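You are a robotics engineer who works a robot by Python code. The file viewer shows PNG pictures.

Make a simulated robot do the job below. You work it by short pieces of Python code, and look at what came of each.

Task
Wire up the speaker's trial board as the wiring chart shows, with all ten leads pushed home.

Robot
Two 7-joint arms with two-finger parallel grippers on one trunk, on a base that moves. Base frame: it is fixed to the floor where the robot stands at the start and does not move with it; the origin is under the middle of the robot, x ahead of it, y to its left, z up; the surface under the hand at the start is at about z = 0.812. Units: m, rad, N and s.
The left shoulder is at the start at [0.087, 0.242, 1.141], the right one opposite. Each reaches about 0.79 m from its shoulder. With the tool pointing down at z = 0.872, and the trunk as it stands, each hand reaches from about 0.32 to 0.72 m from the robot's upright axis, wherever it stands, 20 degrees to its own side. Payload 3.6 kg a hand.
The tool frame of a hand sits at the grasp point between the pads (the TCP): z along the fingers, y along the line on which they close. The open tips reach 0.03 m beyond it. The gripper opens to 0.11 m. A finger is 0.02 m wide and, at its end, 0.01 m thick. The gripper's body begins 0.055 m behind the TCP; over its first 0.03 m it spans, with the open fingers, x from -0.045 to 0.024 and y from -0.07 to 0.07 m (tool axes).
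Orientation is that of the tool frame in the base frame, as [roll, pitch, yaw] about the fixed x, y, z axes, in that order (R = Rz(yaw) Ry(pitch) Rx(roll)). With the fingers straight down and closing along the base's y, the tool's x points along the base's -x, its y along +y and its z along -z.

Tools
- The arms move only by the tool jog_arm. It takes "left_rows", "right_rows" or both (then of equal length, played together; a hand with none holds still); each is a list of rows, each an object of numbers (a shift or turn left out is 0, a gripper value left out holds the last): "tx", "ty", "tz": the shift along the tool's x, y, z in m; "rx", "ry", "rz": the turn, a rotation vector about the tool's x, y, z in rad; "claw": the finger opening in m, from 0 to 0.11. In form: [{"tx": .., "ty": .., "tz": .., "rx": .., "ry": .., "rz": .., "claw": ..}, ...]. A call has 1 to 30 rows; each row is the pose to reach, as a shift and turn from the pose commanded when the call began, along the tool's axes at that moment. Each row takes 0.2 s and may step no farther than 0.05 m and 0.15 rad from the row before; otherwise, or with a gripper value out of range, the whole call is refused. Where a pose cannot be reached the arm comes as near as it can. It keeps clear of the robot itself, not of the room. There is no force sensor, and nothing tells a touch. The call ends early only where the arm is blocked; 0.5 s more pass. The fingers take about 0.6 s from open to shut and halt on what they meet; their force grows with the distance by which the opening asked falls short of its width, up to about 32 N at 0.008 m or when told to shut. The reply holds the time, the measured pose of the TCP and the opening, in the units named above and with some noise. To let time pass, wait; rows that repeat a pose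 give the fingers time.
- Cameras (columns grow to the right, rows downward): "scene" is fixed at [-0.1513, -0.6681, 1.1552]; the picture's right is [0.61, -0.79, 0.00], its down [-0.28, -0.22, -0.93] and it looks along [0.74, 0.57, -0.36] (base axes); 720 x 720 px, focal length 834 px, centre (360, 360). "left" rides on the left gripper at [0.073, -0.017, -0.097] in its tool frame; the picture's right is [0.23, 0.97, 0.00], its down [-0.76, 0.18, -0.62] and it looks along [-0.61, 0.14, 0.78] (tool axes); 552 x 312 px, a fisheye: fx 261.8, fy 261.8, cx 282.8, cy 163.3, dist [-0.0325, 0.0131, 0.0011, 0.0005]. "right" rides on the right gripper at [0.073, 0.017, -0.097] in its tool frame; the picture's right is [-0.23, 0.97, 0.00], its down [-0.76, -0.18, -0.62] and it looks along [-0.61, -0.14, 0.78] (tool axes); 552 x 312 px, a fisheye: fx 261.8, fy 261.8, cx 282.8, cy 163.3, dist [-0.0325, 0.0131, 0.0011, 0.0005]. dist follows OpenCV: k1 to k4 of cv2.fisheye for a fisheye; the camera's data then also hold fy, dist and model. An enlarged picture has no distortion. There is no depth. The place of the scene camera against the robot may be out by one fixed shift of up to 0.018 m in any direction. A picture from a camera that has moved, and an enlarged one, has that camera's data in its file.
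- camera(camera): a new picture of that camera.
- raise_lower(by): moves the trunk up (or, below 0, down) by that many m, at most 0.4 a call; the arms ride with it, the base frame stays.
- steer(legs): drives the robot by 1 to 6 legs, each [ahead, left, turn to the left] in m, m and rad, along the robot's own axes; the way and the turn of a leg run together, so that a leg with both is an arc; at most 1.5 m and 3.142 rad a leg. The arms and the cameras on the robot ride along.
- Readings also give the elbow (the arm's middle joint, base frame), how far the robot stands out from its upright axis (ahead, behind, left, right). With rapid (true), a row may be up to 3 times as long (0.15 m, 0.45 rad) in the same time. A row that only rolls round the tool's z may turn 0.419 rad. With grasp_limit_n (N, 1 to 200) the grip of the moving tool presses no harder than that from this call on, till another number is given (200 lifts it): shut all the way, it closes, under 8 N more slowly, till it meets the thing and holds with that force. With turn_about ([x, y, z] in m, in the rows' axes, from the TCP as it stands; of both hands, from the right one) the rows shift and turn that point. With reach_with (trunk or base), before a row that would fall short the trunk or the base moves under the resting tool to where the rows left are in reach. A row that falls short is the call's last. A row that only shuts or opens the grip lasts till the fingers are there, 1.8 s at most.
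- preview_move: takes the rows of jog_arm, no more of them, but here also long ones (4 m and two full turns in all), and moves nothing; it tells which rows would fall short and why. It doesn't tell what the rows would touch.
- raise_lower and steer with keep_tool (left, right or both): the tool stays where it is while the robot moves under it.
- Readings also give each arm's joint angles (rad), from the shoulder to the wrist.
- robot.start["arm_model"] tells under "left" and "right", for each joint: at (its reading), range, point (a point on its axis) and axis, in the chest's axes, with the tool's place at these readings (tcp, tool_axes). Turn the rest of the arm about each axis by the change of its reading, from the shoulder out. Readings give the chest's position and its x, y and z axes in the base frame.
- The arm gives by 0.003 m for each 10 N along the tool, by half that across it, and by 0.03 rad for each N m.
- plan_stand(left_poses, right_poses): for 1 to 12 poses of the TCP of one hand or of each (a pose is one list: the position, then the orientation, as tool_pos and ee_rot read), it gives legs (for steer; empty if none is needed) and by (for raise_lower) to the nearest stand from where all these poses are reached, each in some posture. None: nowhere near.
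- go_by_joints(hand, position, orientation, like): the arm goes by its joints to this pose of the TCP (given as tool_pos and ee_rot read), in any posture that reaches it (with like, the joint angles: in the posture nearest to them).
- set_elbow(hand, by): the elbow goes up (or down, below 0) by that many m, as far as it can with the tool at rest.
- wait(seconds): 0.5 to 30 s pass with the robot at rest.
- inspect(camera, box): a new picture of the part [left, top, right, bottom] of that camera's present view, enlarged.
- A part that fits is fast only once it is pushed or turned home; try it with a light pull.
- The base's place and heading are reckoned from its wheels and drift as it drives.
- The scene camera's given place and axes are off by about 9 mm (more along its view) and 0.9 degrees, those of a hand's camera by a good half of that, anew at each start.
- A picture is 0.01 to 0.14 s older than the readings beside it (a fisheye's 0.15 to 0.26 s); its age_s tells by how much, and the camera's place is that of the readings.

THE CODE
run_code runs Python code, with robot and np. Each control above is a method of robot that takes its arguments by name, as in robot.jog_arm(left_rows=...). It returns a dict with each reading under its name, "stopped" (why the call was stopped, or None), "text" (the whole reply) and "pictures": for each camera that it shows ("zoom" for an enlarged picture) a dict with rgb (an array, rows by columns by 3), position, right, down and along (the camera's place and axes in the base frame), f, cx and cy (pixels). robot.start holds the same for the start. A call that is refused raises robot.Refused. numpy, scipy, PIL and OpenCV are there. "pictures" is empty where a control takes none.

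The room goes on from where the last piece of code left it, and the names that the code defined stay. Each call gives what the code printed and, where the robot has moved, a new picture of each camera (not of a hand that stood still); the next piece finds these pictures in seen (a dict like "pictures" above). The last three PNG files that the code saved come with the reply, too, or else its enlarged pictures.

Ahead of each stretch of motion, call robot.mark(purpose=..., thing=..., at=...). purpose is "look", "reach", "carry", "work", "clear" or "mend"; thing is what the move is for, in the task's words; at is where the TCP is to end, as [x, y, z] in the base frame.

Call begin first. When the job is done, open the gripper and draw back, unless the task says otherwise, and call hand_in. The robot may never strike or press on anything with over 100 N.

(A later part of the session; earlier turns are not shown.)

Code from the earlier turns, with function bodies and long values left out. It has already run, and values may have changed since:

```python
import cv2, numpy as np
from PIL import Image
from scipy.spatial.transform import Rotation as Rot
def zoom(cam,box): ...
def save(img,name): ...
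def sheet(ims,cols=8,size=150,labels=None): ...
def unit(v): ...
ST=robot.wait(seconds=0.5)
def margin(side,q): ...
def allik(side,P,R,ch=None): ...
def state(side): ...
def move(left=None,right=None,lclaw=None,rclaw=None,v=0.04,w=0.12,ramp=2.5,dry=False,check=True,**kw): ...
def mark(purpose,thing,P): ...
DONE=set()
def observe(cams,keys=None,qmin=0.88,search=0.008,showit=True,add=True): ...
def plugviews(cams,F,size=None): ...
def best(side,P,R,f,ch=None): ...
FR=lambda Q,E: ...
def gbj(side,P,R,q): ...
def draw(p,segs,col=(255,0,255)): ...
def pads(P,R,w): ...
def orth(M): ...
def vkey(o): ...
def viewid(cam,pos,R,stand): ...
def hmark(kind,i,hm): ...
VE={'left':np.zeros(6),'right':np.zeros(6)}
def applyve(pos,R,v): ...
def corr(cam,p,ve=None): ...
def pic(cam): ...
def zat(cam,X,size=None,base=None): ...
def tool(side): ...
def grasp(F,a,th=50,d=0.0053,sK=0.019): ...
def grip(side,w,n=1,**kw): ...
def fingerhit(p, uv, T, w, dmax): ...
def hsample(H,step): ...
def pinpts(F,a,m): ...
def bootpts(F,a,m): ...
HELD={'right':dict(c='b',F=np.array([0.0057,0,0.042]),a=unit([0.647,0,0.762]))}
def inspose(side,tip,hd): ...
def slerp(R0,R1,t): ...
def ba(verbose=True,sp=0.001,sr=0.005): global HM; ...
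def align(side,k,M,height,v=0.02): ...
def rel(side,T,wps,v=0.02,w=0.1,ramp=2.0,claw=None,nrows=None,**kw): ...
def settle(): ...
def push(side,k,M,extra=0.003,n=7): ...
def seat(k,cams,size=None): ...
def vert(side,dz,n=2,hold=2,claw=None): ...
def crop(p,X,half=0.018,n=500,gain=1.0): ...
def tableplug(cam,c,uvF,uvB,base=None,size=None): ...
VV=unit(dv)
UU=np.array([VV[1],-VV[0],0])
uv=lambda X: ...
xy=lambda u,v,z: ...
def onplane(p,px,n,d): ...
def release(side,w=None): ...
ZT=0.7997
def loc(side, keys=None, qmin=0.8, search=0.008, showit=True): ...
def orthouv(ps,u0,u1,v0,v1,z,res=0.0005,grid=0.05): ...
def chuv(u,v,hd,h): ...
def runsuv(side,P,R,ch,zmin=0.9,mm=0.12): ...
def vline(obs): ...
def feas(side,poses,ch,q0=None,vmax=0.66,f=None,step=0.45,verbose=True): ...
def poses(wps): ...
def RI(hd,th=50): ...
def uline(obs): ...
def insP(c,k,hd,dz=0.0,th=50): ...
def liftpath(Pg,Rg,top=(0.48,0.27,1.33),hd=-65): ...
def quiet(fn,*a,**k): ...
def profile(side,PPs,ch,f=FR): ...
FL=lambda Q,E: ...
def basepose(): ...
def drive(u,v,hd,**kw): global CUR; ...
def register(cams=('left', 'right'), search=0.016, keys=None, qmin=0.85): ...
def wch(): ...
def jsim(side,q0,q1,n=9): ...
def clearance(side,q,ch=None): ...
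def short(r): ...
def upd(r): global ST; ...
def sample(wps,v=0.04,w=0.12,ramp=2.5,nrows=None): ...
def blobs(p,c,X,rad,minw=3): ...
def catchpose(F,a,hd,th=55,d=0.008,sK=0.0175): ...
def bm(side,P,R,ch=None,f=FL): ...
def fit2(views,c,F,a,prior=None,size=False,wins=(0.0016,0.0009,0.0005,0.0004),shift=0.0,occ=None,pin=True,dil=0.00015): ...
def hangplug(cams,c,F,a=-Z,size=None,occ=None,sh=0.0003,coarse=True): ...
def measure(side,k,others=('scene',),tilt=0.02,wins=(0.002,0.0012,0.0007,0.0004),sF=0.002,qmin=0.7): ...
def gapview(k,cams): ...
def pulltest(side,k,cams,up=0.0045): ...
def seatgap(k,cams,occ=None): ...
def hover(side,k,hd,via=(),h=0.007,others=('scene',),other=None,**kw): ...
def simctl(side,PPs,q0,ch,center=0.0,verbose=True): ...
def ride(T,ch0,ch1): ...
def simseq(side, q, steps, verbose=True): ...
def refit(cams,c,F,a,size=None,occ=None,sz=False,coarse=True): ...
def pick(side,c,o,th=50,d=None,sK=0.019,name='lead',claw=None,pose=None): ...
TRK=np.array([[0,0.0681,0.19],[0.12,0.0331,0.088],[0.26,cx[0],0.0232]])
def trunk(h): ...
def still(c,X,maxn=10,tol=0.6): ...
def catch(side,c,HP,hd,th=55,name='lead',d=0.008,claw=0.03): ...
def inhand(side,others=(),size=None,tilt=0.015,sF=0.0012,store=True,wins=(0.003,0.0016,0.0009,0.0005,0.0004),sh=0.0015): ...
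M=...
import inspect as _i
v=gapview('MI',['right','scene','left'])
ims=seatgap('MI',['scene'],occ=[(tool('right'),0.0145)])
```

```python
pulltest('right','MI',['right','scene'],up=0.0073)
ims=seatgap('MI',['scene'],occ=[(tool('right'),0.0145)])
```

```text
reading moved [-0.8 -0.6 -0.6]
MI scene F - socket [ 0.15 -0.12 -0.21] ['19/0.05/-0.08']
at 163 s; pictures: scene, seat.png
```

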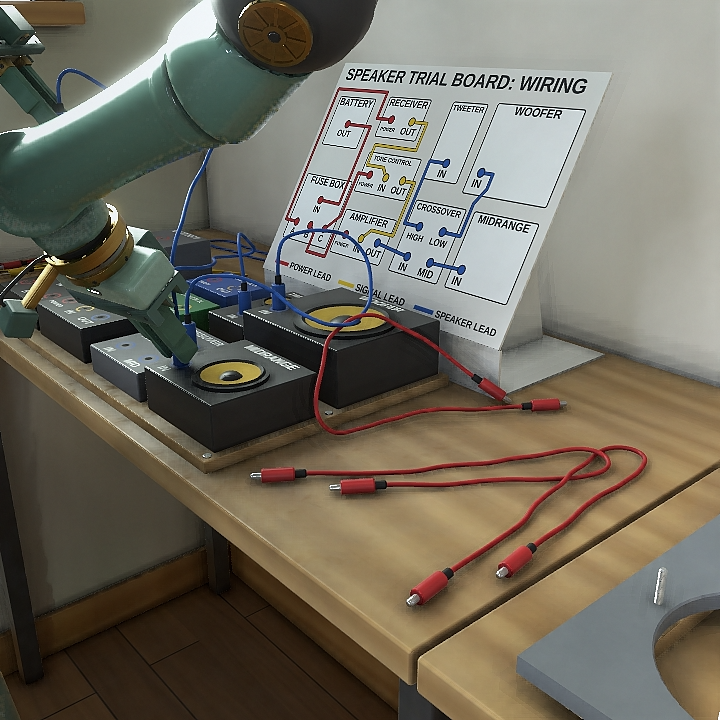

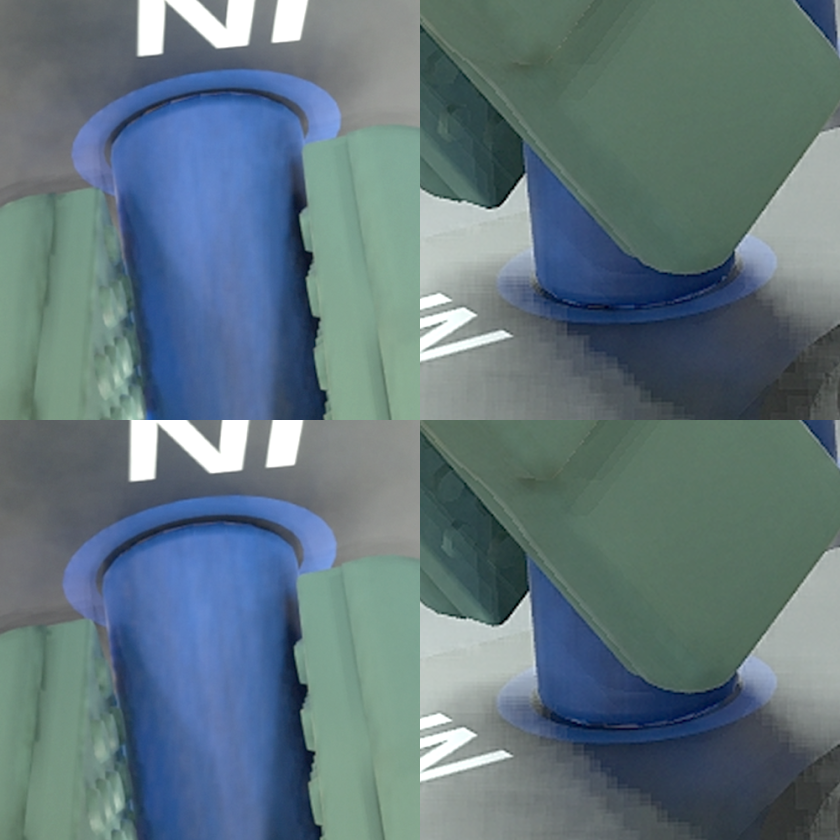

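```python
DONE.add('MI')
T=tool('right'); Pw=xy(0.30,-0.14,1.02); mark('clear','blue lead, midrange end',Pw)
release('right')
VE['right']*=0; VE['left']*=0
T=tool('right')
wr=[(T[0]-0.04*T[1][:,2],T[1]),(Pw,RI(20,55))]
print(simseq('right',ST['right_joint angles'],[('go',wr)]))
r=move(right=wr,v=0.035)
print(HELD)
```

```text
right grip 0.0245
   go err 0.0000 margin 0.13 clear 9.000 maxq2 0.82 [ 1.01  0.82 -2.03  2.39  0.51 -1.68  2.24] elb [ 0.28 -0.44  1.26]
(array([ 1.0092,  0.825 , -2.0296,  2.3871,  0.5118, -1.6797,  2.2409]), np.True_, np.float64(0.12618893420433208))
right P [ 0.2636 -0.1988  1.0189] z [ 0.5615  0.0827 -0.8234] grip 0.0245 q [1.011, 0.82, -2.039, 2.391, 0.515, -1.684, 2.258] elb [0.195, -0.485, 1.2633]
   err mm [-1.5259 -0.5251 -1.1202] rot mrad [ 4.7034  8.1481 -5.768 ]
{'left': {'c': 'b', 'F': array([ 0.0063, -0.0001,  0.0407]), 'a': array([ 0.6421, -0.0047,  0.7666]), 'name': 'rear blue speaker lead'}}
at 166 s; pictures: scene, right
```

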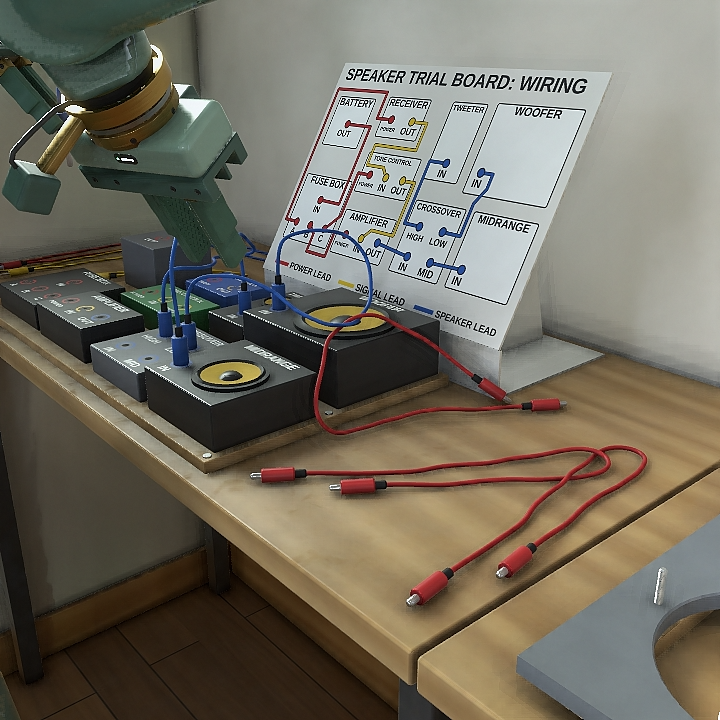

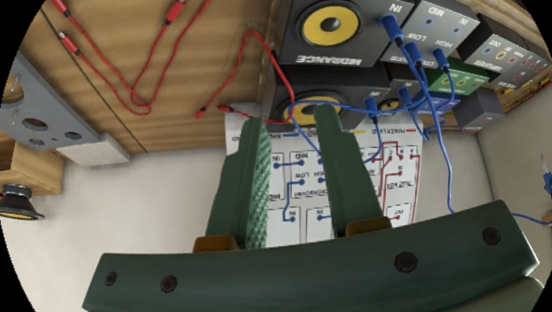

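```python
HELD['left']['name']='blue lead, crossover MID end'
M=hover('left','XM',-35,via=[(xy(0.33,0.10,0.98),RI(-35))],others=('scene','right'))
```

```text
left P [0.3309 0.009  0.9182] z [ 0.4381 -0.4677 -0.7677] grip 0.0134 q [0.07, 0.412, -0.852, 1.796, 0.485, -0.956, 0.367] elb [0.0608, 0.3161, 1.1083]
   err mm [-1.3421  1.338   1.7167] rot mrad [ 1.0315  1.2913 -1.4245]
loc ['AO', 'TI', 'TO', 'RP', 'RO', 'XI', 'XM'] [ 1.3 -0.6 -0.2 -1.8  0.6  1. ] res [0.01 0.01 0.02 0.03 0.03 0.03 0.05]
loc ['TP', 'RO', 'XI', 'XM'] [ 0.2  0.4 -0.2  0.  -1.2  0.1] res [0.03 0.02 0.04 0.03]
left ring q 0.98 off [-0.01 -0.01  0.  ]
scene ring q 0.97 off [ 0.09 -0.03  0.  ]
right ring q 0.95 off [-0.17 -0.16  0.  ]
tip - socket mm [ 1.58 -0.37  8.77] axis [ 0.0291 -0.0241 -0.9993] in tool [0.0057 0.     0.0412] [0.6123 0.0067 0.7906] was [ 0.0063 -0.0001  0.0407] ['76/0.06/0.00', '118/0.04/-0.07', '109/0.06/-0.12'] [-0.    0.    0.01 -0.   -0.01 -0.01]
at 169 s; pictures: scene, left, rings.png, meas.png
```

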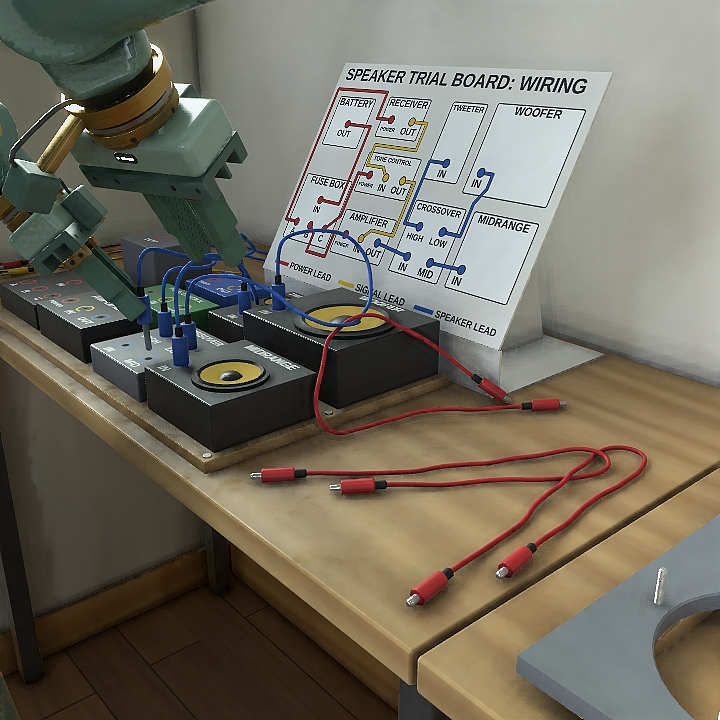

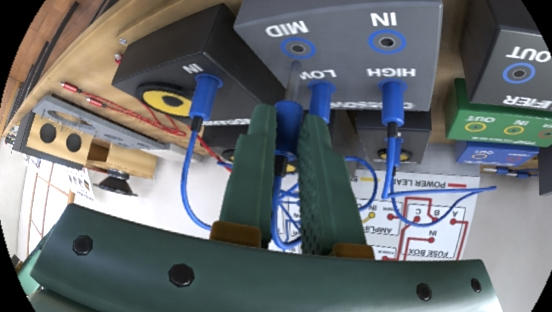

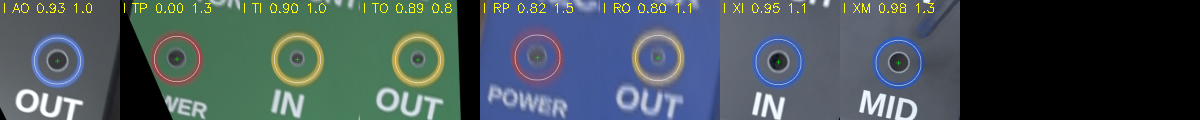

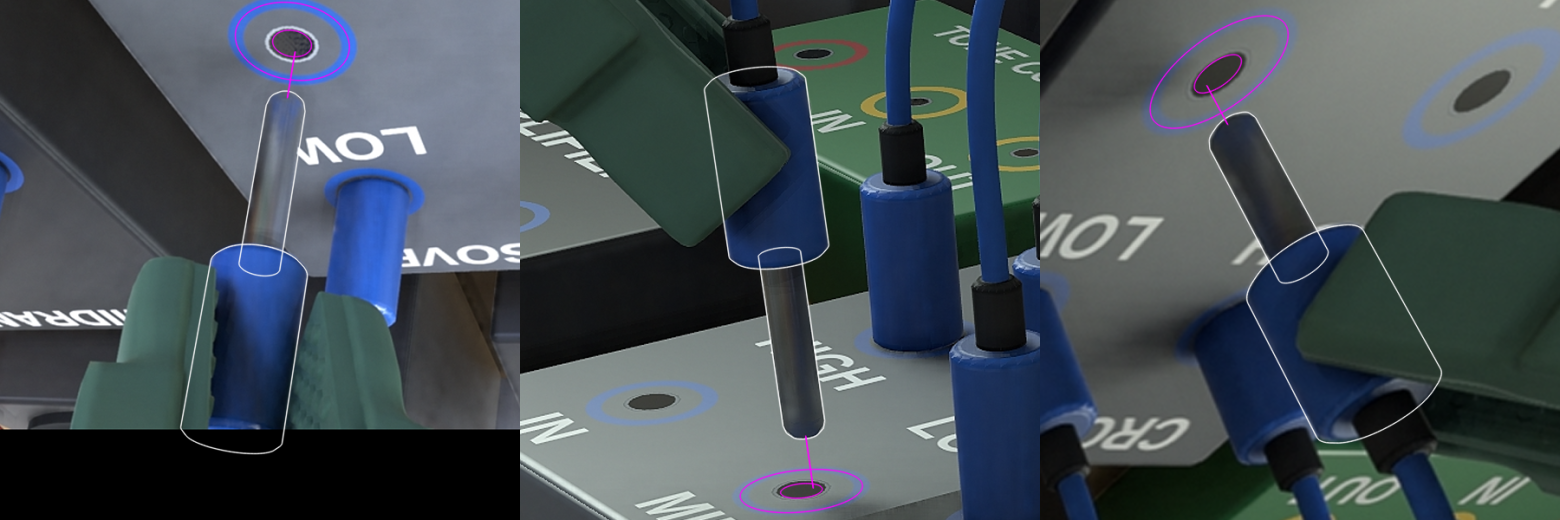

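```python
r=push('left','XM',M,extra=0.006)
settle()
v=gapview('XM',['left','scene','right'])
ims=seatgap('XM',['scene'],occ=[(tool('left'),0.0145)])
save(sheet(v+ims,len(v)+len(ims),400),'seat.png')
```

```text
asked [  0.3361  -1.2066 -43.9489] reading moved [ -0.3  -1.5 -37.2] grip 0.0134
XM scene F - socket [ 0.01 -0.01 -0.13] ['49/0.03/-0.09']
at 172 s; pictures: scene, left, seat.png
```

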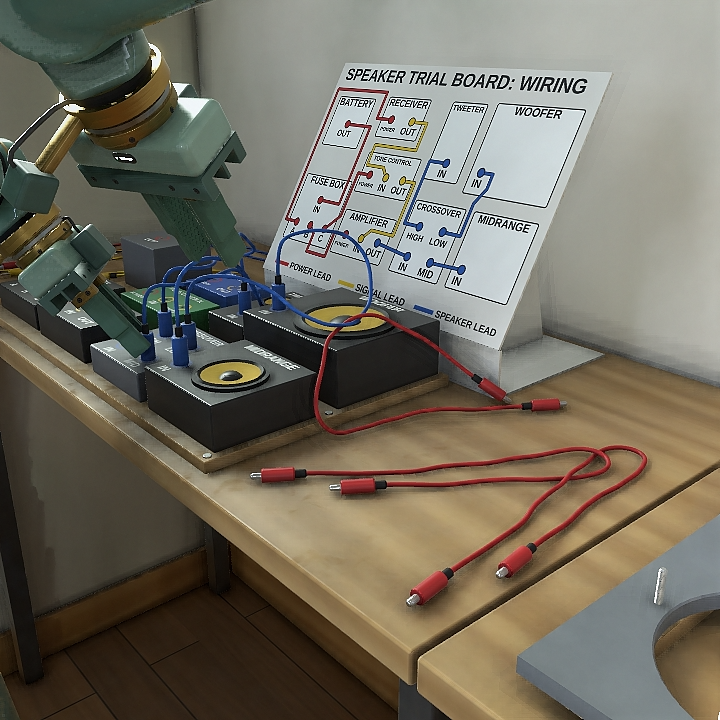

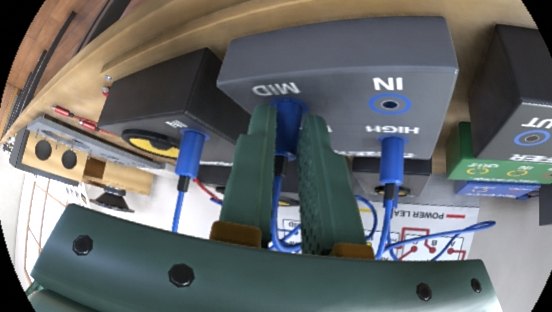

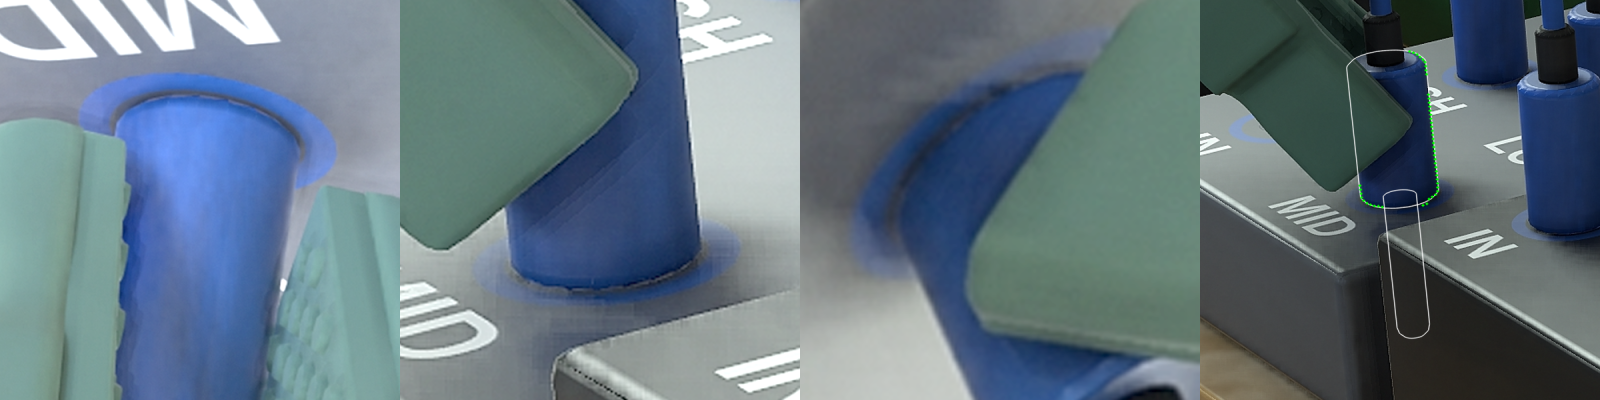

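```python
pulltest('left','XM',['left','scene'],up=0.0078)
ims=seatgap('XM',['scene'],occ=[(tool('left'),0.0145)])
z=zoom('scene',[90,200,330,440]); save(z['rgb'],'z1.png')
z=zoom('right',[330,0,552,200]); save(z['rgb'],'z2.png')
```

```text
reading moved [ 0.5 -0.4  0.3]
XM scene F - socket [ 0.17 -0.12 -0.05] ['43/0.05/-0.03']
at 172 s; pictures: scene, seat.png, z1.png, z2.png
```

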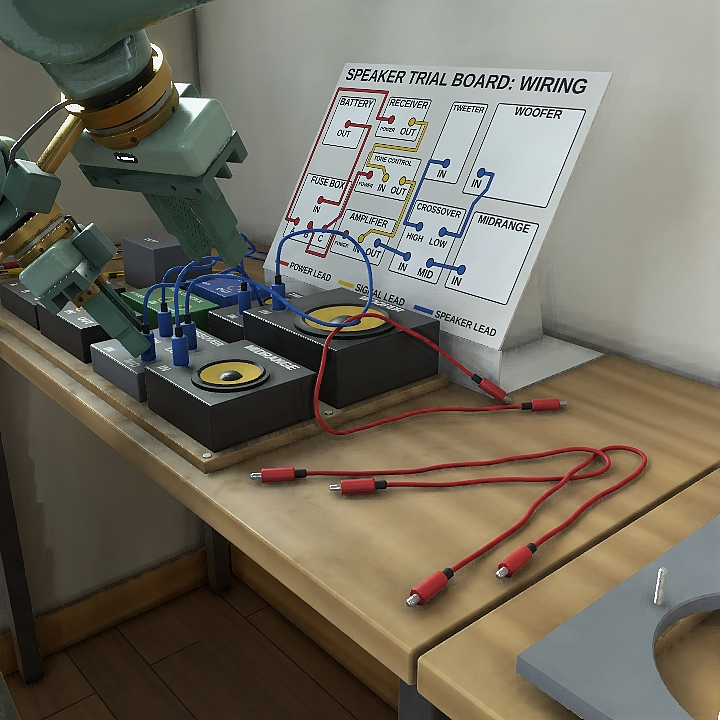

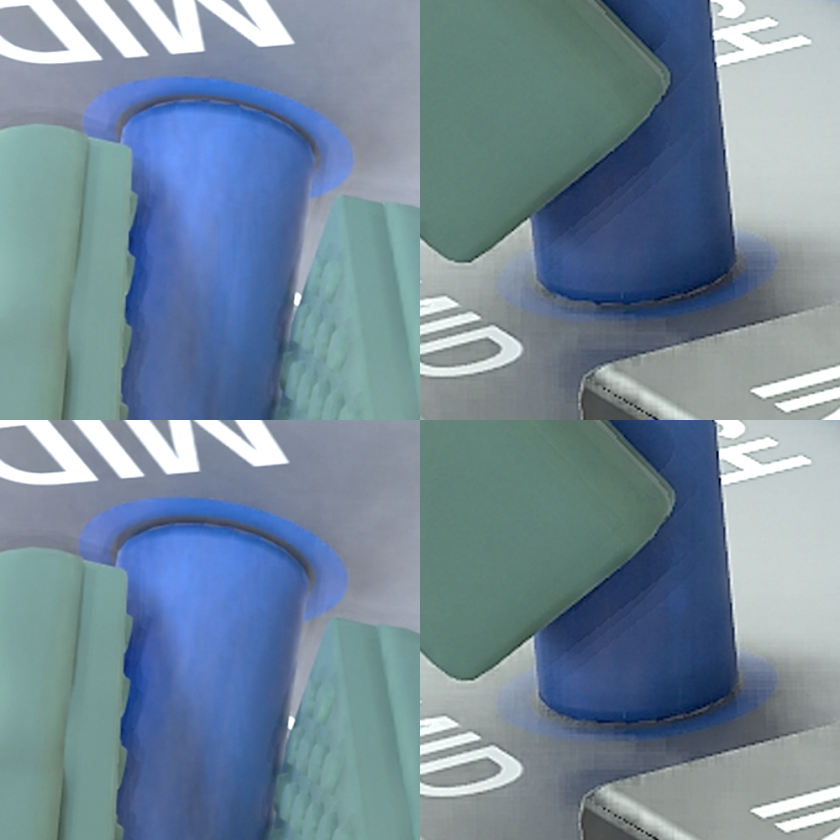

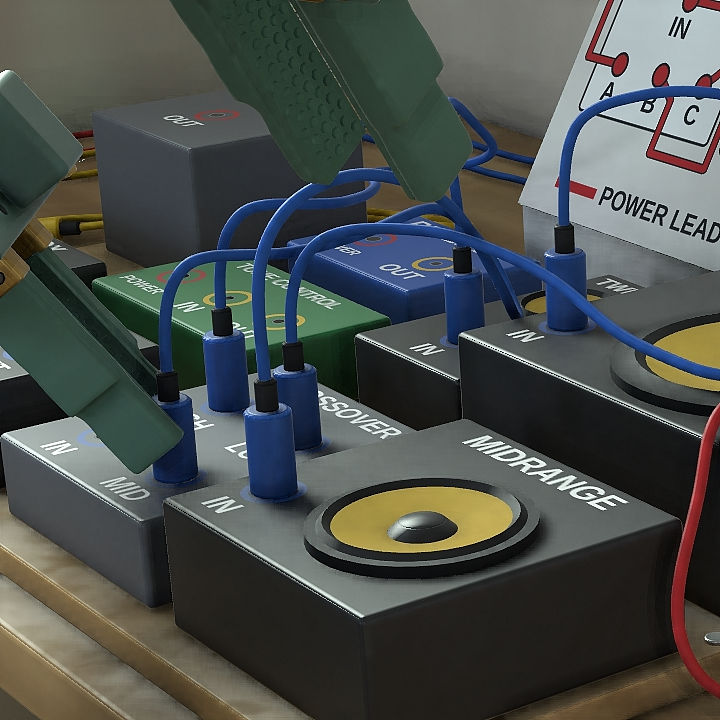

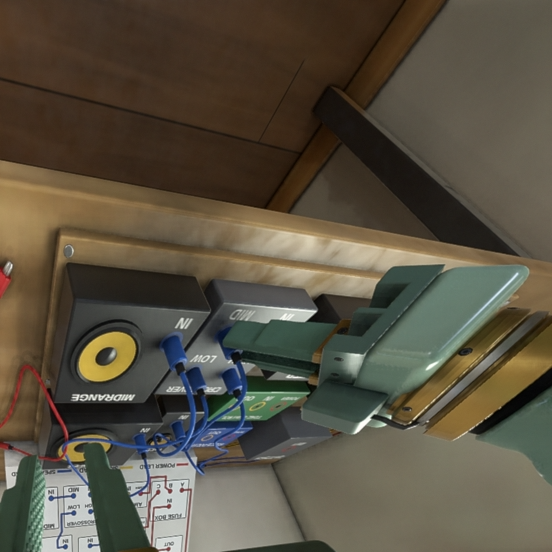

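```python
DONE.add('XM')
qL=np.array(ST['left_joint angles']); qR=np.array(ST['right_joint angles'])
aY=-UU
def rollgrasp(F,a,th=50,d=0.0042,roll=0,sK=0.019):
    P,R=grasp(F,a,th,d,sK); Q=Rot.from_rotvec(unit(a*[1,1,0])*np.deg2rad(roll)).as_matrix(); return F+Q@(P-F),Q@R
G={n:rollgrasp(xy(u,v,ZT+0.0062),aY) for n,(u,v) in dict(Y2o=(0.404,0.544),Y2i=(0.467,0.514),Y1i=(0.392,0.633),Y1o=(0.328,0.661)).items()}
for st in [(0.04,0.05,-10,0.12),(0.06,0.04,0,0.12),(0.08,0.03,10,0.12),(0.05,0.03,10,0.12),(0.08,0.03,10,0.2),(0.06,0.04,0,0.2),(0.02,0.03,10,0.06)]:
    ch=chuv(*st); print(st,{n:bm('left',*g,ch) for n,g in G.items()},{k+str(hd):bm('left',*insP('y',k,hd,0.0),ch) for k,hd in[('RO',-20),('TI',-20),('TO',-10),('AI',-20)]},{k+str(hd):bm('right',*insP('y',k,hd,0.0),ch,f=FR) for k,hd in[('RO',20),('TO',20),('RP',10),('TP',10),('AP',10)]})
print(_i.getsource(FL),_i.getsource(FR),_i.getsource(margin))
print([ (j['range']) for j in robot.start['arm_model']['left']['joints']] if 'joints' in robot.start['arm_model']['left'] else robot.start['arm_model']['left'])
```

```text
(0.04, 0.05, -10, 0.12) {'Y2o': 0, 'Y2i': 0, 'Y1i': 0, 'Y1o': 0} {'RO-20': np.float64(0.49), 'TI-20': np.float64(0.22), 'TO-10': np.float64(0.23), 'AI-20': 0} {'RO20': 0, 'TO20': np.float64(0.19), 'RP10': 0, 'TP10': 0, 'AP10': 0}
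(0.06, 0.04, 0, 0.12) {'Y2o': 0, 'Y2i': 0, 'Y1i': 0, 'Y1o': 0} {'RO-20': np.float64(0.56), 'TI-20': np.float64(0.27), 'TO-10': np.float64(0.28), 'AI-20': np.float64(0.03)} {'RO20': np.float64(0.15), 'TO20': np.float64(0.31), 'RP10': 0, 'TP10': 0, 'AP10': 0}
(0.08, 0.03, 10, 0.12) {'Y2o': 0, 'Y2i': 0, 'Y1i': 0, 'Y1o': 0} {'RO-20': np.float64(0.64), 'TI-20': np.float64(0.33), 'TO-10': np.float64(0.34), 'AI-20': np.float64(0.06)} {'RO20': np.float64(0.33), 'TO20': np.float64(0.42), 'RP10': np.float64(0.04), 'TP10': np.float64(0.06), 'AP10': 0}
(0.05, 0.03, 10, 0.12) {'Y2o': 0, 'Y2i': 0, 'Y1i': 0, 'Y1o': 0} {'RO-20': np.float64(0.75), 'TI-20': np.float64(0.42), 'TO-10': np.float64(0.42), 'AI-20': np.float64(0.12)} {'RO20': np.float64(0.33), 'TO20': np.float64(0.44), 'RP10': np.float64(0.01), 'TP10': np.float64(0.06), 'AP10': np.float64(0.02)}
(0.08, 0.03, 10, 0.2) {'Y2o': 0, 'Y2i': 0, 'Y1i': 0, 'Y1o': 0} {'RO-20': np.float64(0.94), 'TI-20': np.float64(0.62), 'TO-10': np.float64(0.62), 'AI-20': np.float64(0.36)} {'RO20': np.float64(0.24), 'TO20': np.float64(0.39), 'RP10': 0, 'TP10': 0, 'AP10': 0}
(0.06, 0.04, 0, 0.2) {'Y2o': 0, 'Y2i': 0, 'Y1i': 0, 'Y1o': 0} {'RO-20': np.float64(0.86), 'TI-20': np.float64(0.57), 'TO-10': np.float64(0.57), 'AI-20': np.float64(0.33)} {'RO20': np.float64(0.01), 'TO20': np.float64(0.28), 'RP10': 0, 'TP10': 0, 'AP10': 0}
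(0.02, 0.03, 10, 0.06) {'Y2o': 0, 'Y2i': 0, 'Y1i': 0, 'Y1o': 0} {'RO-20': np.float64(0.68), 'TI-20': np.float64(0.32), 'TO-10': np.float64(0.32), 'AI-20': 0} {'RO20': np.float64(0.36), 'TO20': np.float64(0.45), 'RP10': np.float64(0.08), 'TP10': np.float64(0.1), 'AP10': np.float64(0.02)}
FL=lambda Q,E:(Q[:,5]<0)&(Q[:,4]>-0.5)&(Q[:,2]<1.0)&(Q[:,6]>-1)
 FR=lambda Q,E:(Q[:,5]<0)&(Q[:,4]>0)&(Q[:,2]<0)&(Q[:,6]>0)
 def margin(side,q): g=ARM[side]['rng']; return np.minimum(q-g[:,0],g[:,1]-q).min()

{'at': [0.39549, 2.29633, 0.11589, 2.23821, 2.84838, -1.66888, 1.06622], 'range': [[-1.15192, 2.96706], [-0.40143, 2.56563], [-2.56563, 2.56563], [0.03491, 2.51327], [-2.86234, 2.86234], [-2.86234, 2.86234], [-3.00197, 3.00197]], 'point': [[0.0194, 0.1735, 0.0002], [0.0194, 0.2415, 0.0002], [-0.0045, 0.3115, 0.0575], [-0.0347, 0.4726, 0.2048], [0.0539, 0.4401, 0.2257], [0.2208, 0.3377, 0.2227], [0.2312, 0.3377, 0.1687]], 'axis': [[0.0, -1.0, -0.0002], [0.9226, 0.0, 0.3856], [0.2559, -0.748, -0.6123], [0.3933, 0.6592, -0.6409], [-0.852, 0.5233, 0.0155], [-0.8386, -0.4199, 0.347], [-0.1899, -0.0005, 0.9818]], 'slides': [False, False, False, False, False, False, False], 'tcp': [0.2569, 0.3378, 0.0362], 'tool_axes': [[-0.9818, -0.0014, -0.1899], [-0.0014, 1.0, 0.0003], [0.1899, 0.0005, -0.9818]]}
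at 172 s; pictures: none, as the robot has not moved
```

```python
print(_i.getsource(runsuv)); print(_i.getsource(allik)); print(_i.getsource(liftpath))
for st in [(0.04,0.05,-10,0.12),(0.08,0.03,10,0.12),(0.08,0.04,0,0.06)]:
    print(st)
    for n in('Y2o','Y1i'):
        print(' ',n); runsuv('left',*G[n],chuv(*st),mm=0.05)
import os
print(sorted([(round(os.path.getmtime(f)),f) for f in os.listdir('.') if f.endswith('.png')]))
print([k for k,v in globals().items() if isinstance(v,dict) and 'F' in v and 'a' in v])
```

```text
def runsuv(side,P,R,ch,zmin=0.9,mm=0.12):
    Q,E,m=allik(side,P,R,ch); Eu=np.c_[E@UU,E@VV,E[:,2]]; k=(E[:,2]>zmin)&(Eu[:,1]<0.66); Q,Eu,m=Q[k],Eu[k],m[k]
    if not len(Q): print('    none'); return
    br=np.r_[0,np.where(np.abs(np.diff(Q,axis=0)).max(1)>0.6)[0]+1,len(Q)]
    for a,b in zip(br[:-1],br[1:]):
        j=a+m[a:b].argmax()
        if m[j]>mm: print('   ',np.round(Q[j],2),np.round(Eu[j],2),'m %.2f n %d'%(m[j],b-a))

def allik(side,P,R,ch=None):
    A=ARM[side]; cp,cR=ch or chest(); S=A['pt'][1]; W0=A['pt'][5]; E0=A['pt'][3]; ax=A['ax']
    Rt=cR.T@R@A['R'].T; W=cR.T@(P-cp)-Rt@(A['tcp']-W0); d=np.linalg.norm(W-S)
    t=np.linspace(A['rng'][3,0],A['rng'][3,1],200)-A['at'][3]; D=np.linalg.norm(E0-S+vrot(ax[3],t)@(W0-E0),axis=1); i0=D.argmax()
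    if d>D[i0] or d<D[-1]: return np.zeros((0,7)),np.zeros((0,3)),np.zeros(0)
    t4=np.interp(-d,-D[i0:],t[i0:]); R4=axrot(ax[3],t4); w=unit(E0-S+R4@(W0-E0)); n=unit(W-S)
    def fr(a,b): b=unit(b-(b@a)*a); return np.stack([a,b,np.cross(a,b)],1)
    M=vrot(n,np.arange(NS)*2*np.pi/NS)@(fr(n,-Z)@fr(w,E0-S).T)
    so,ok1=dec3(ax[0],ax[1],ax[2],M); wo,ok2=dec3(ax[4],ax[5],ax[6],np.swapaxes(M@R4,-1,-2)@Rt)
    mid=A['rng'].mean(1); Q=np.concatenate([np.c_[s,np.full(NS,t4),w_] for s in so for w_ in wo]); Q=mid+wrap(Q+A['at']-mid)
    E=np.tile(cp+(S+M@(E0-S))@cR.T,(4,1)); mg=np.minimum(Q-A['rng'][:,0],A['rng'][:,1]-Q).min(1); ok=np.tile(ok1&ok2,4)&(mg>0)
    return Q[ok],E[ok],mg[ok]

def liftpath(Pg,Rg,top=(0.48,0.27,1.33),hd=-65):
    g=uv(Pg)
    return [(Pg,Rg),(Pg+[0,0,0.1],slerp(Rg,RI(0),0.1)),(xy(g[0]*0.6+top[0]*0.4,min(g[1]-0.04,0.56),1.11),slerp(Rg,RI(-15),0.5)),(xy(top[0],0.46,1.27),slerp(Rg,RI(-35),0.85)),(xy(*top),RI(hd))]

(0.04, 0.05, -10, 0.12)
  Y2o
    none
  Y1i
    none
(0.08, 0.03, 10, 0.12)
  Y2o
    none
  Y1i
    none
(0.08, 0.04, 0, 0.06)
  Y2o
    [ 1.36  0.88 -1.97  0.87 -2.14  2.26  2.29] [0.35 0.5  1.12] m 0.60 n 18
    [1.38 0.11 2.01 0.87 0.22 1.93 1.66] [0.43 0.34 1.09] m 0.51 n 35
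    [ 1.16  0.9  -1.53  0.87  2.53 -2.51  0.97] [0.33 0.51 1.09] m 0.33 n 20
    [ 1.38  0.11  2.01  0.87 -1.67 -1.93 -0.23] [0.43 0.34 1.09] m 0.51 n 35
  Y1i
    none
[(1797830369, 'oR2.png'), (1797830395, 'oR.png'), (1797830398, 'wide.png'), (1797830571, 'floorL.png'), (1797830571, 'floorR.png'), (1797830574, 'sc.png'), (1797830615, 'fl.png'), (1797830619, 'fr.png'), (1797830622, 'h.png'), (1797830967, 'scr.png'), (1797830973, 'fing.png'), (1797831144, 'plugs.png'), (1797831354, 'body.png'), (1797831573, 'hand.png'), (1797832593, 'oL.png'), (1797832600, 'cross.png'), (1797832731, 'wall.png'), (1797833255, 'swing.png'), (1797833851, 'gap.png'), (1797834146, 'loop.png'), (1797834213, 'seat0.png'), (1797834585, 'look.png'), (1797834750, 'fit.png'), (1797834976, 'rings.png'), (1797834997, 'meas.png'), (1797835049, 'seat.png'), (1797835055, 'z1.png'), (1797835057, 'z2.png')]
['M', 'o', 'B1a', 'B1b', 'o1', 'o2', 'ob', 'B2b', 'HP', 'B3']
at 172 s; pictures: none, as the robot has not moved
```

```python
for n in('B1a','B1b','B2b','B3','o1','o2','ob'):
    o_=globals()[n]; print(n,np.round(uv(o_['F']),3),np.round(uv(o_['a']),2))
print(G['Y2o'][0],G['Y2o'][1])
```

```text
B1a [ 0.34  -0.294  0.808] [-1.   -0.02  0.  ]
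B1b [ 0.425 -0.319  0.808] [-0.72 -0.69  0.01]
B2b [0.328 0.607 0.807] [-1.    0.   -0.01]
B3 [0.641 0.605 0.807] [-0.14  0.99  0.  ]
o1 [ 0.339 -0.294  0.8  ] [-1.   -0.04  0.  ]
o2 [0.662 0.672 0.807] [-0.14  0.99 -0.  ]
ob [ 0.409 -0.315  0.808] [-0.98 -0.18  0.  ]
[0.5411 0.4429 0.8285] [[-0.6293  0.204  -0.7499]
 [ 0.1312  0.979   0.1563]
 [ 0.766  -0.     -0.6428]]
at 172 s; pictures: none, as the robot has not moved
```

View oL.png

```text
The path oL.png is not an absolute path, it should start with `/`. Maybe you meant /oL.png?
```

```python
print(os.getcwd())
for a,b in(('oL.png','a1.png'),('look.png','a2.png'),('loop.png','a3.png')): Image.open(a).save(b)
```

```text
/workdir/runs/start0
at 172 s; pictures: a1.png, a2.png, a3.png
```

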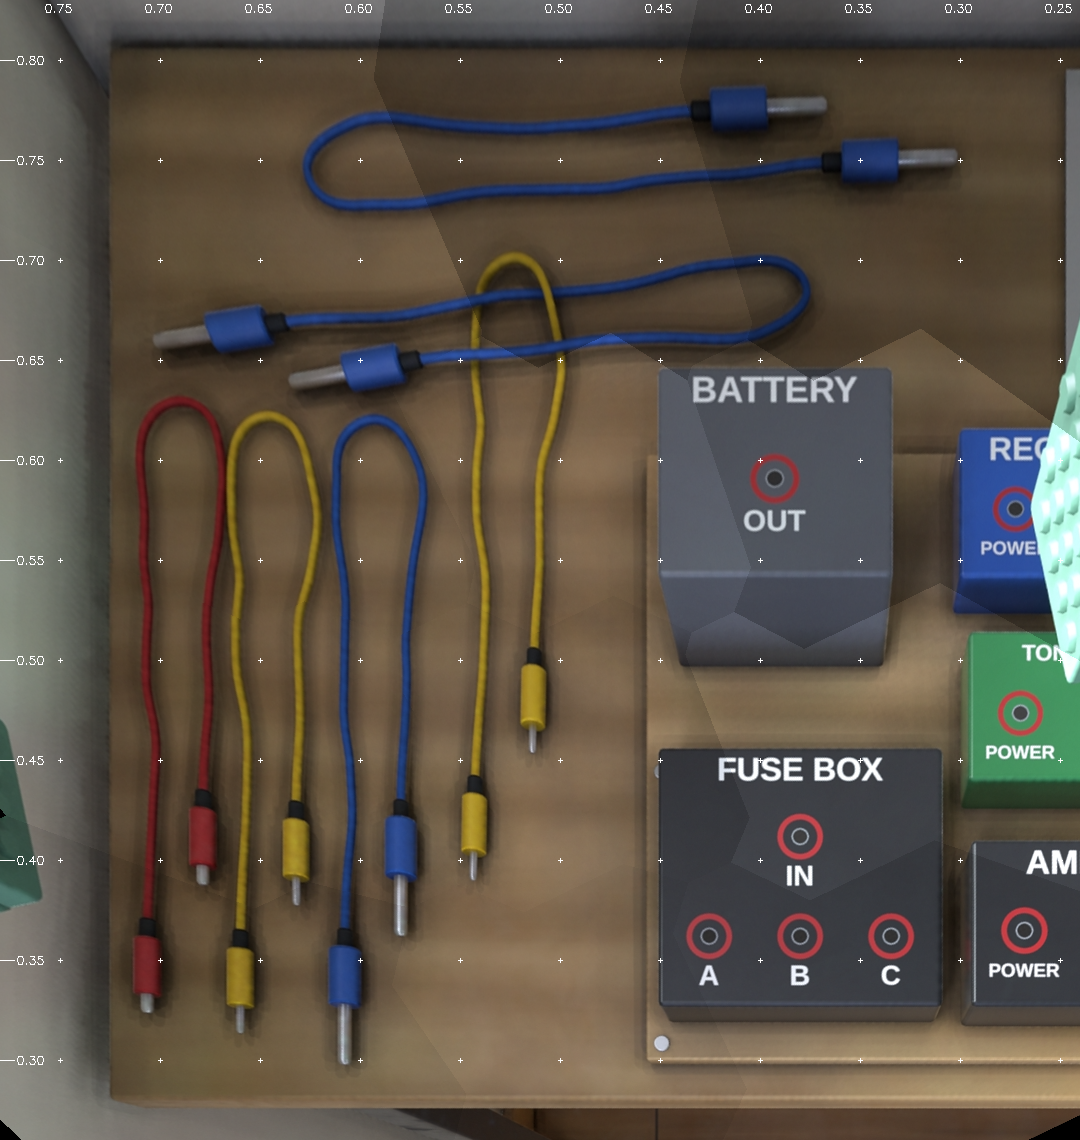

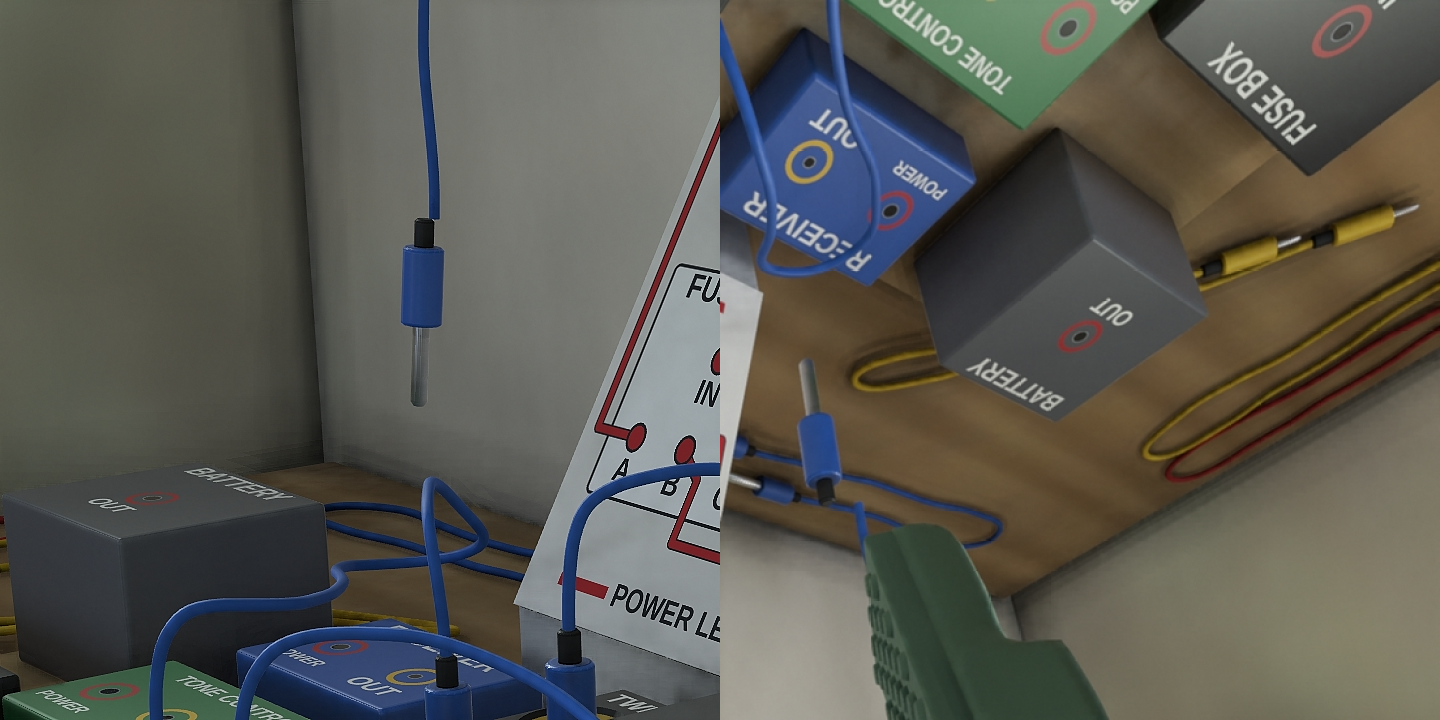

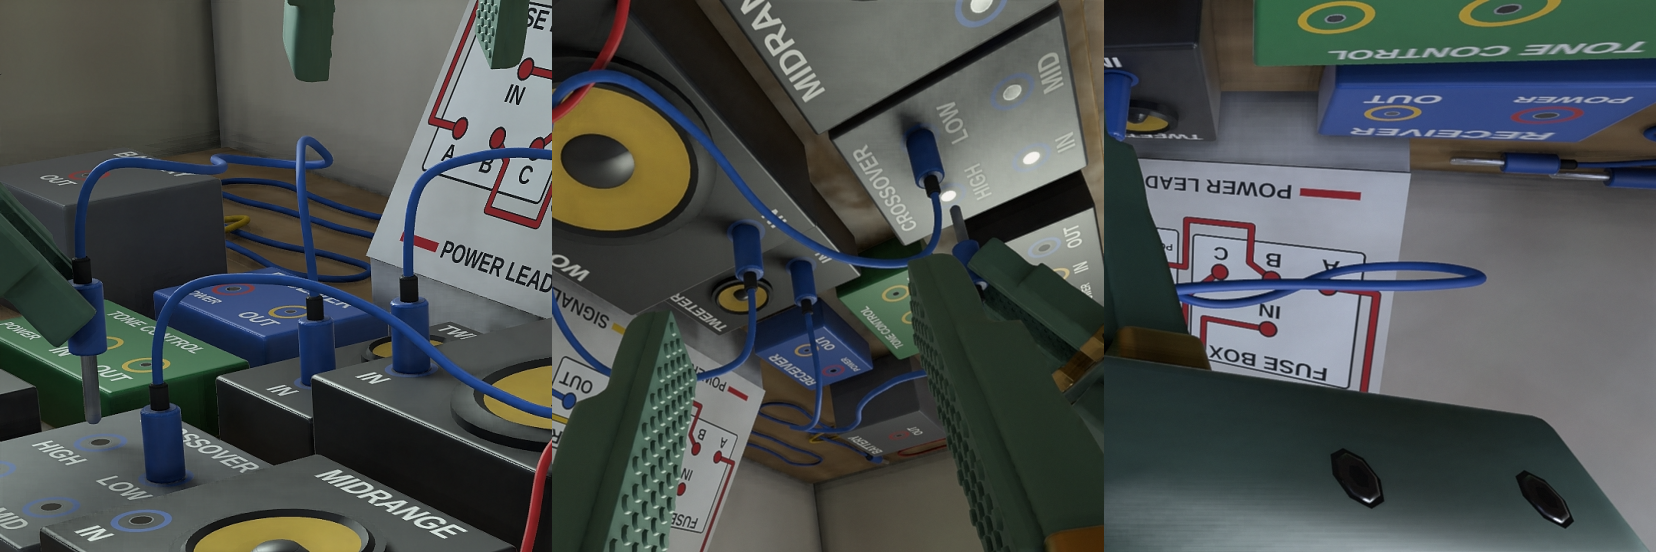

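```python
print(TRK)
aY2=unit(-0.98*UU+0.15*VV); FY2=xy(0.404,0.54,ZT+0.0062); Pg,Rg=rollgrasp(FY2,aY2)
for st in [(0.10,0.04,0,0.04),(0.10,0.04,0,0.0),(0.10,0.04,0,0.08),(0.09,0.05,-5,0.06),(0.10,0.04,5,0.02),(0.08,0.05,-5,0.0)]:
    print(st,bm('left',Pg,Rg,chuv(*st)),bm('left',Pg+[0,0,0.1],Rg,chuv(*st)),[(h,bm('left',*insP('y','RO',-20),chuv(*st[:3],h)),bm('right',*insP('y','TI',25,th=55),chuv(*st[:3],h),f=FR),bm('right',*insP('y','TI',40,th=55),chuv(*st[:3],h),f=FR)) for h in(0.12,0.2,0.26)])
```

```text
[[0.     0.0681 0.19  ]
 [0.12   0.0331 0.088 ]
 [0.26   0.0171 0.0232]]
(0.1, 0.04, 0, 0.04) 0.35 0.1 [(0.12, np.float64(0.43), np.float64(0.19), np.float64(0.28)), (0.2, np.float64(0.73), np.float64(0.16), np.float64(0.25)), (0.26, np.float64(0.97), np.float64(0.08), np.float64(0.18))]
(0.1, 0.04, 0, 0.0) 0.27 0.04 [(0.12, np.float64(0.43), np.float64(0.19), np.float64(0.28)), (0.2, np.float64(0.73), np.float64(0.16), np.float64(0.25)), (0.26, np.float64(0.97), np.float64(0.08), np.float64(0.18))]
(0.1, 0.04, 0, 0.08) 0.48 0.18 [(0.12, np.float64(0.43), np.float64(0.19), np.float64(0.28)), (0.2, np.float64(0.73), np.float64(0.16), np.float64(0.25)), (0.26, np.float64(0.97), np.float64(0.08), np.float64(0.18))]
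(0.09, 0.05, -5, 0.06) 0.42 0.15 [(0.12, np.float64(0.4), np.float64(0.15), np.float64(0.24)), (0.2, np.float64(0.69), np.float64(0.12), np.float64(0.21)), (0.26, np.float64(0.94), np.float64(0.04), np.float64(0.13))]
(0.1, 0.04, 5, 0.02) 0.27 0.02 [(0.12, np.float64(0.5), np.float64(0.26), np.float64(0.36)), (0.2, np.float64(0.79), np.float64(0.23), np.float64(0.33)), (0.26, np.float64(1.03), np.float64(0.16), np.float64(0.26))]
(0.08, 0.05, -5, 0.0) 0.27 0.04 [(0.12, np.float64(0.43), np.float64(0.15), np.float64(0.24)), (0.2, np.float64(0.72), np.float64(0.11), np.float64(0.2)), (0.26, np.float64(0.97), np.float64(0.02), np.float64(0.11))]
at 172 s; pictures: none, as the robot has not moved
```

```python
def back(T,st):
    # the pose now that will be T after the drive to stand st
    return ride(T,chuv(*st),wch())
TL=tool('left'); TR=tool('right')
def planY2(st,h1,h2=0.26,verbose=True):
    s0=st+(0.26,)
    A=(xy(0.42,0.50,0.97+0.26-h1),slerp(Rg,RI(0),0.45)); A0=back(A,s0)
    wl=[(TL[0]-0.04*TL[1][:,2],TL[1]),(xy(0.30,0.20,1.02),RI(-20,55)),A0]
    lift=[(Pg+[0,0,0.10],slerp(Rg,RI(0),0.2)),(xy(0.44,0.52,1.10),slerp(Rg,RI(-10),0.6)),(xy(0.44,0.48,1.26),RI(-25))]
    print('left',np.round(uv(A0[0]),3))
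    q,ok,m=simseq('left',qL,[('go',wl),('base',s0),('trunk',h1),('go',[(Pg+[0,0,0.04],Rg),(Pg,Rg)]),('go',lift),('trunk',h2),('go',[(xy(0.44,0.22,1.44),RI(-45))]),
        ('go',[(xy(0.43,0.30,1.15),RI(-30)),insP('y','RO',-20,0.06),insP('y','RO',-20)])],verbose)
    return wl,ok,m
for st,h1 in[((0.10,0.04,0),0.10),((0.10,0.04,5),0.08)]:
    print(st,h1); wl,ok,m=planY2(st,h1); print(ok,m)
```

```text
(0.1, 0.04, 0) 0.1
left [0.226 0.476 1.129]
   go err 0.0000 margin 0.21 clear 0.134 maxq2 1.38 [ 0.24  1.38 -0.36  1.94  2.07 -2.06  1.05] elb [-0.03  0.52  1.34]
   base (0.1, 0.04, 0, 0.26) tcp [0.42 0.5  1.13] clear 0.099
   trunk 0.1 tcp [0.42 0.5  0.97] clear 0.028
   go err 0.0001 margin 0.02 clear 0.028 maxq2 1.51 [ 0.78  0.78 -0.9   0.9   2.25 -2.83  1.1 ] elb [0.32 0.49 1.07]
   go err 0.0002 margin 0.03 clear 0.031 maxq2 2.06 [ 1.18  2.06 -0.68  2.12  2.53 -1.34  0.15] elb [0.05 0.57 1.32]
   trunk 0.26 tcp [0.44 0.48 1.42] clear 0.109
   go err 0.0001 margin 0.15 clear 0.094 maxq2 2.17 [-0.02  2.17  0.6   2.36  2.45 -0.92  0.48] elb [0.17 0.53 1.59]
   go err 0.2091 margin 0.02 clear 0.102 maxq2 2.55 [-1.13  2.55  0.2   2.06 -0.13 -0.67  2.66] elb [0.39 0.45 1.48]
False 0.020000000000000018
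(0.1, 0.04, 5) 0.08
left [0.269 0.454 1.149]
   go err 0.0000 margin 0.23 clear 0.134 maxq2 1.22 [ 0.59  1.22 -0.58  1.89  2.19 -2.33  1.19] elb [0.02 0.51 1.31]
   base (0.1, 0.04, 5, 0.26) tcp [0.42 0.5  1.15] clear 0.087
   trunk 0.08 tcp [0.42 0.5  0.97] clear 0.033
   go err 0.0002 margin 0.04 clear 0.033 maxq2 1.31 [ 0.98  0.74 -1.16  0.9   2.37 -2.81  1.12] elb [0.32 0.49 1.07]
   go err 0.0002 margin 0.05 clear 0.022 maxq2 1.76 [ 1.25  1.76 -0.54  2.06  2.5  -1.62  0.4 ] elb [0.08 0.59 1.26]
   trunk 0.26 tcp [0.44 0.48 1.44] clear 0.090
   go err 0.0000 margin 0.22 clear 0.088 maxq2 1.63 [ 1.52  0.89 -0.73  2.29  2.34 -1.94  1.18] elb [0.31 0.53 1.41]
   go err 0.0191 margin 0.02 clear 0.072 maxq2 1.24 [ 0.28  0.52 -0.92  1.47  0.39 -0.71  0.7 ] elb [0.19 0.43 1.14]
False 0.020000000000000018
at 172 s; pictures: none, as the robot has not moved
```

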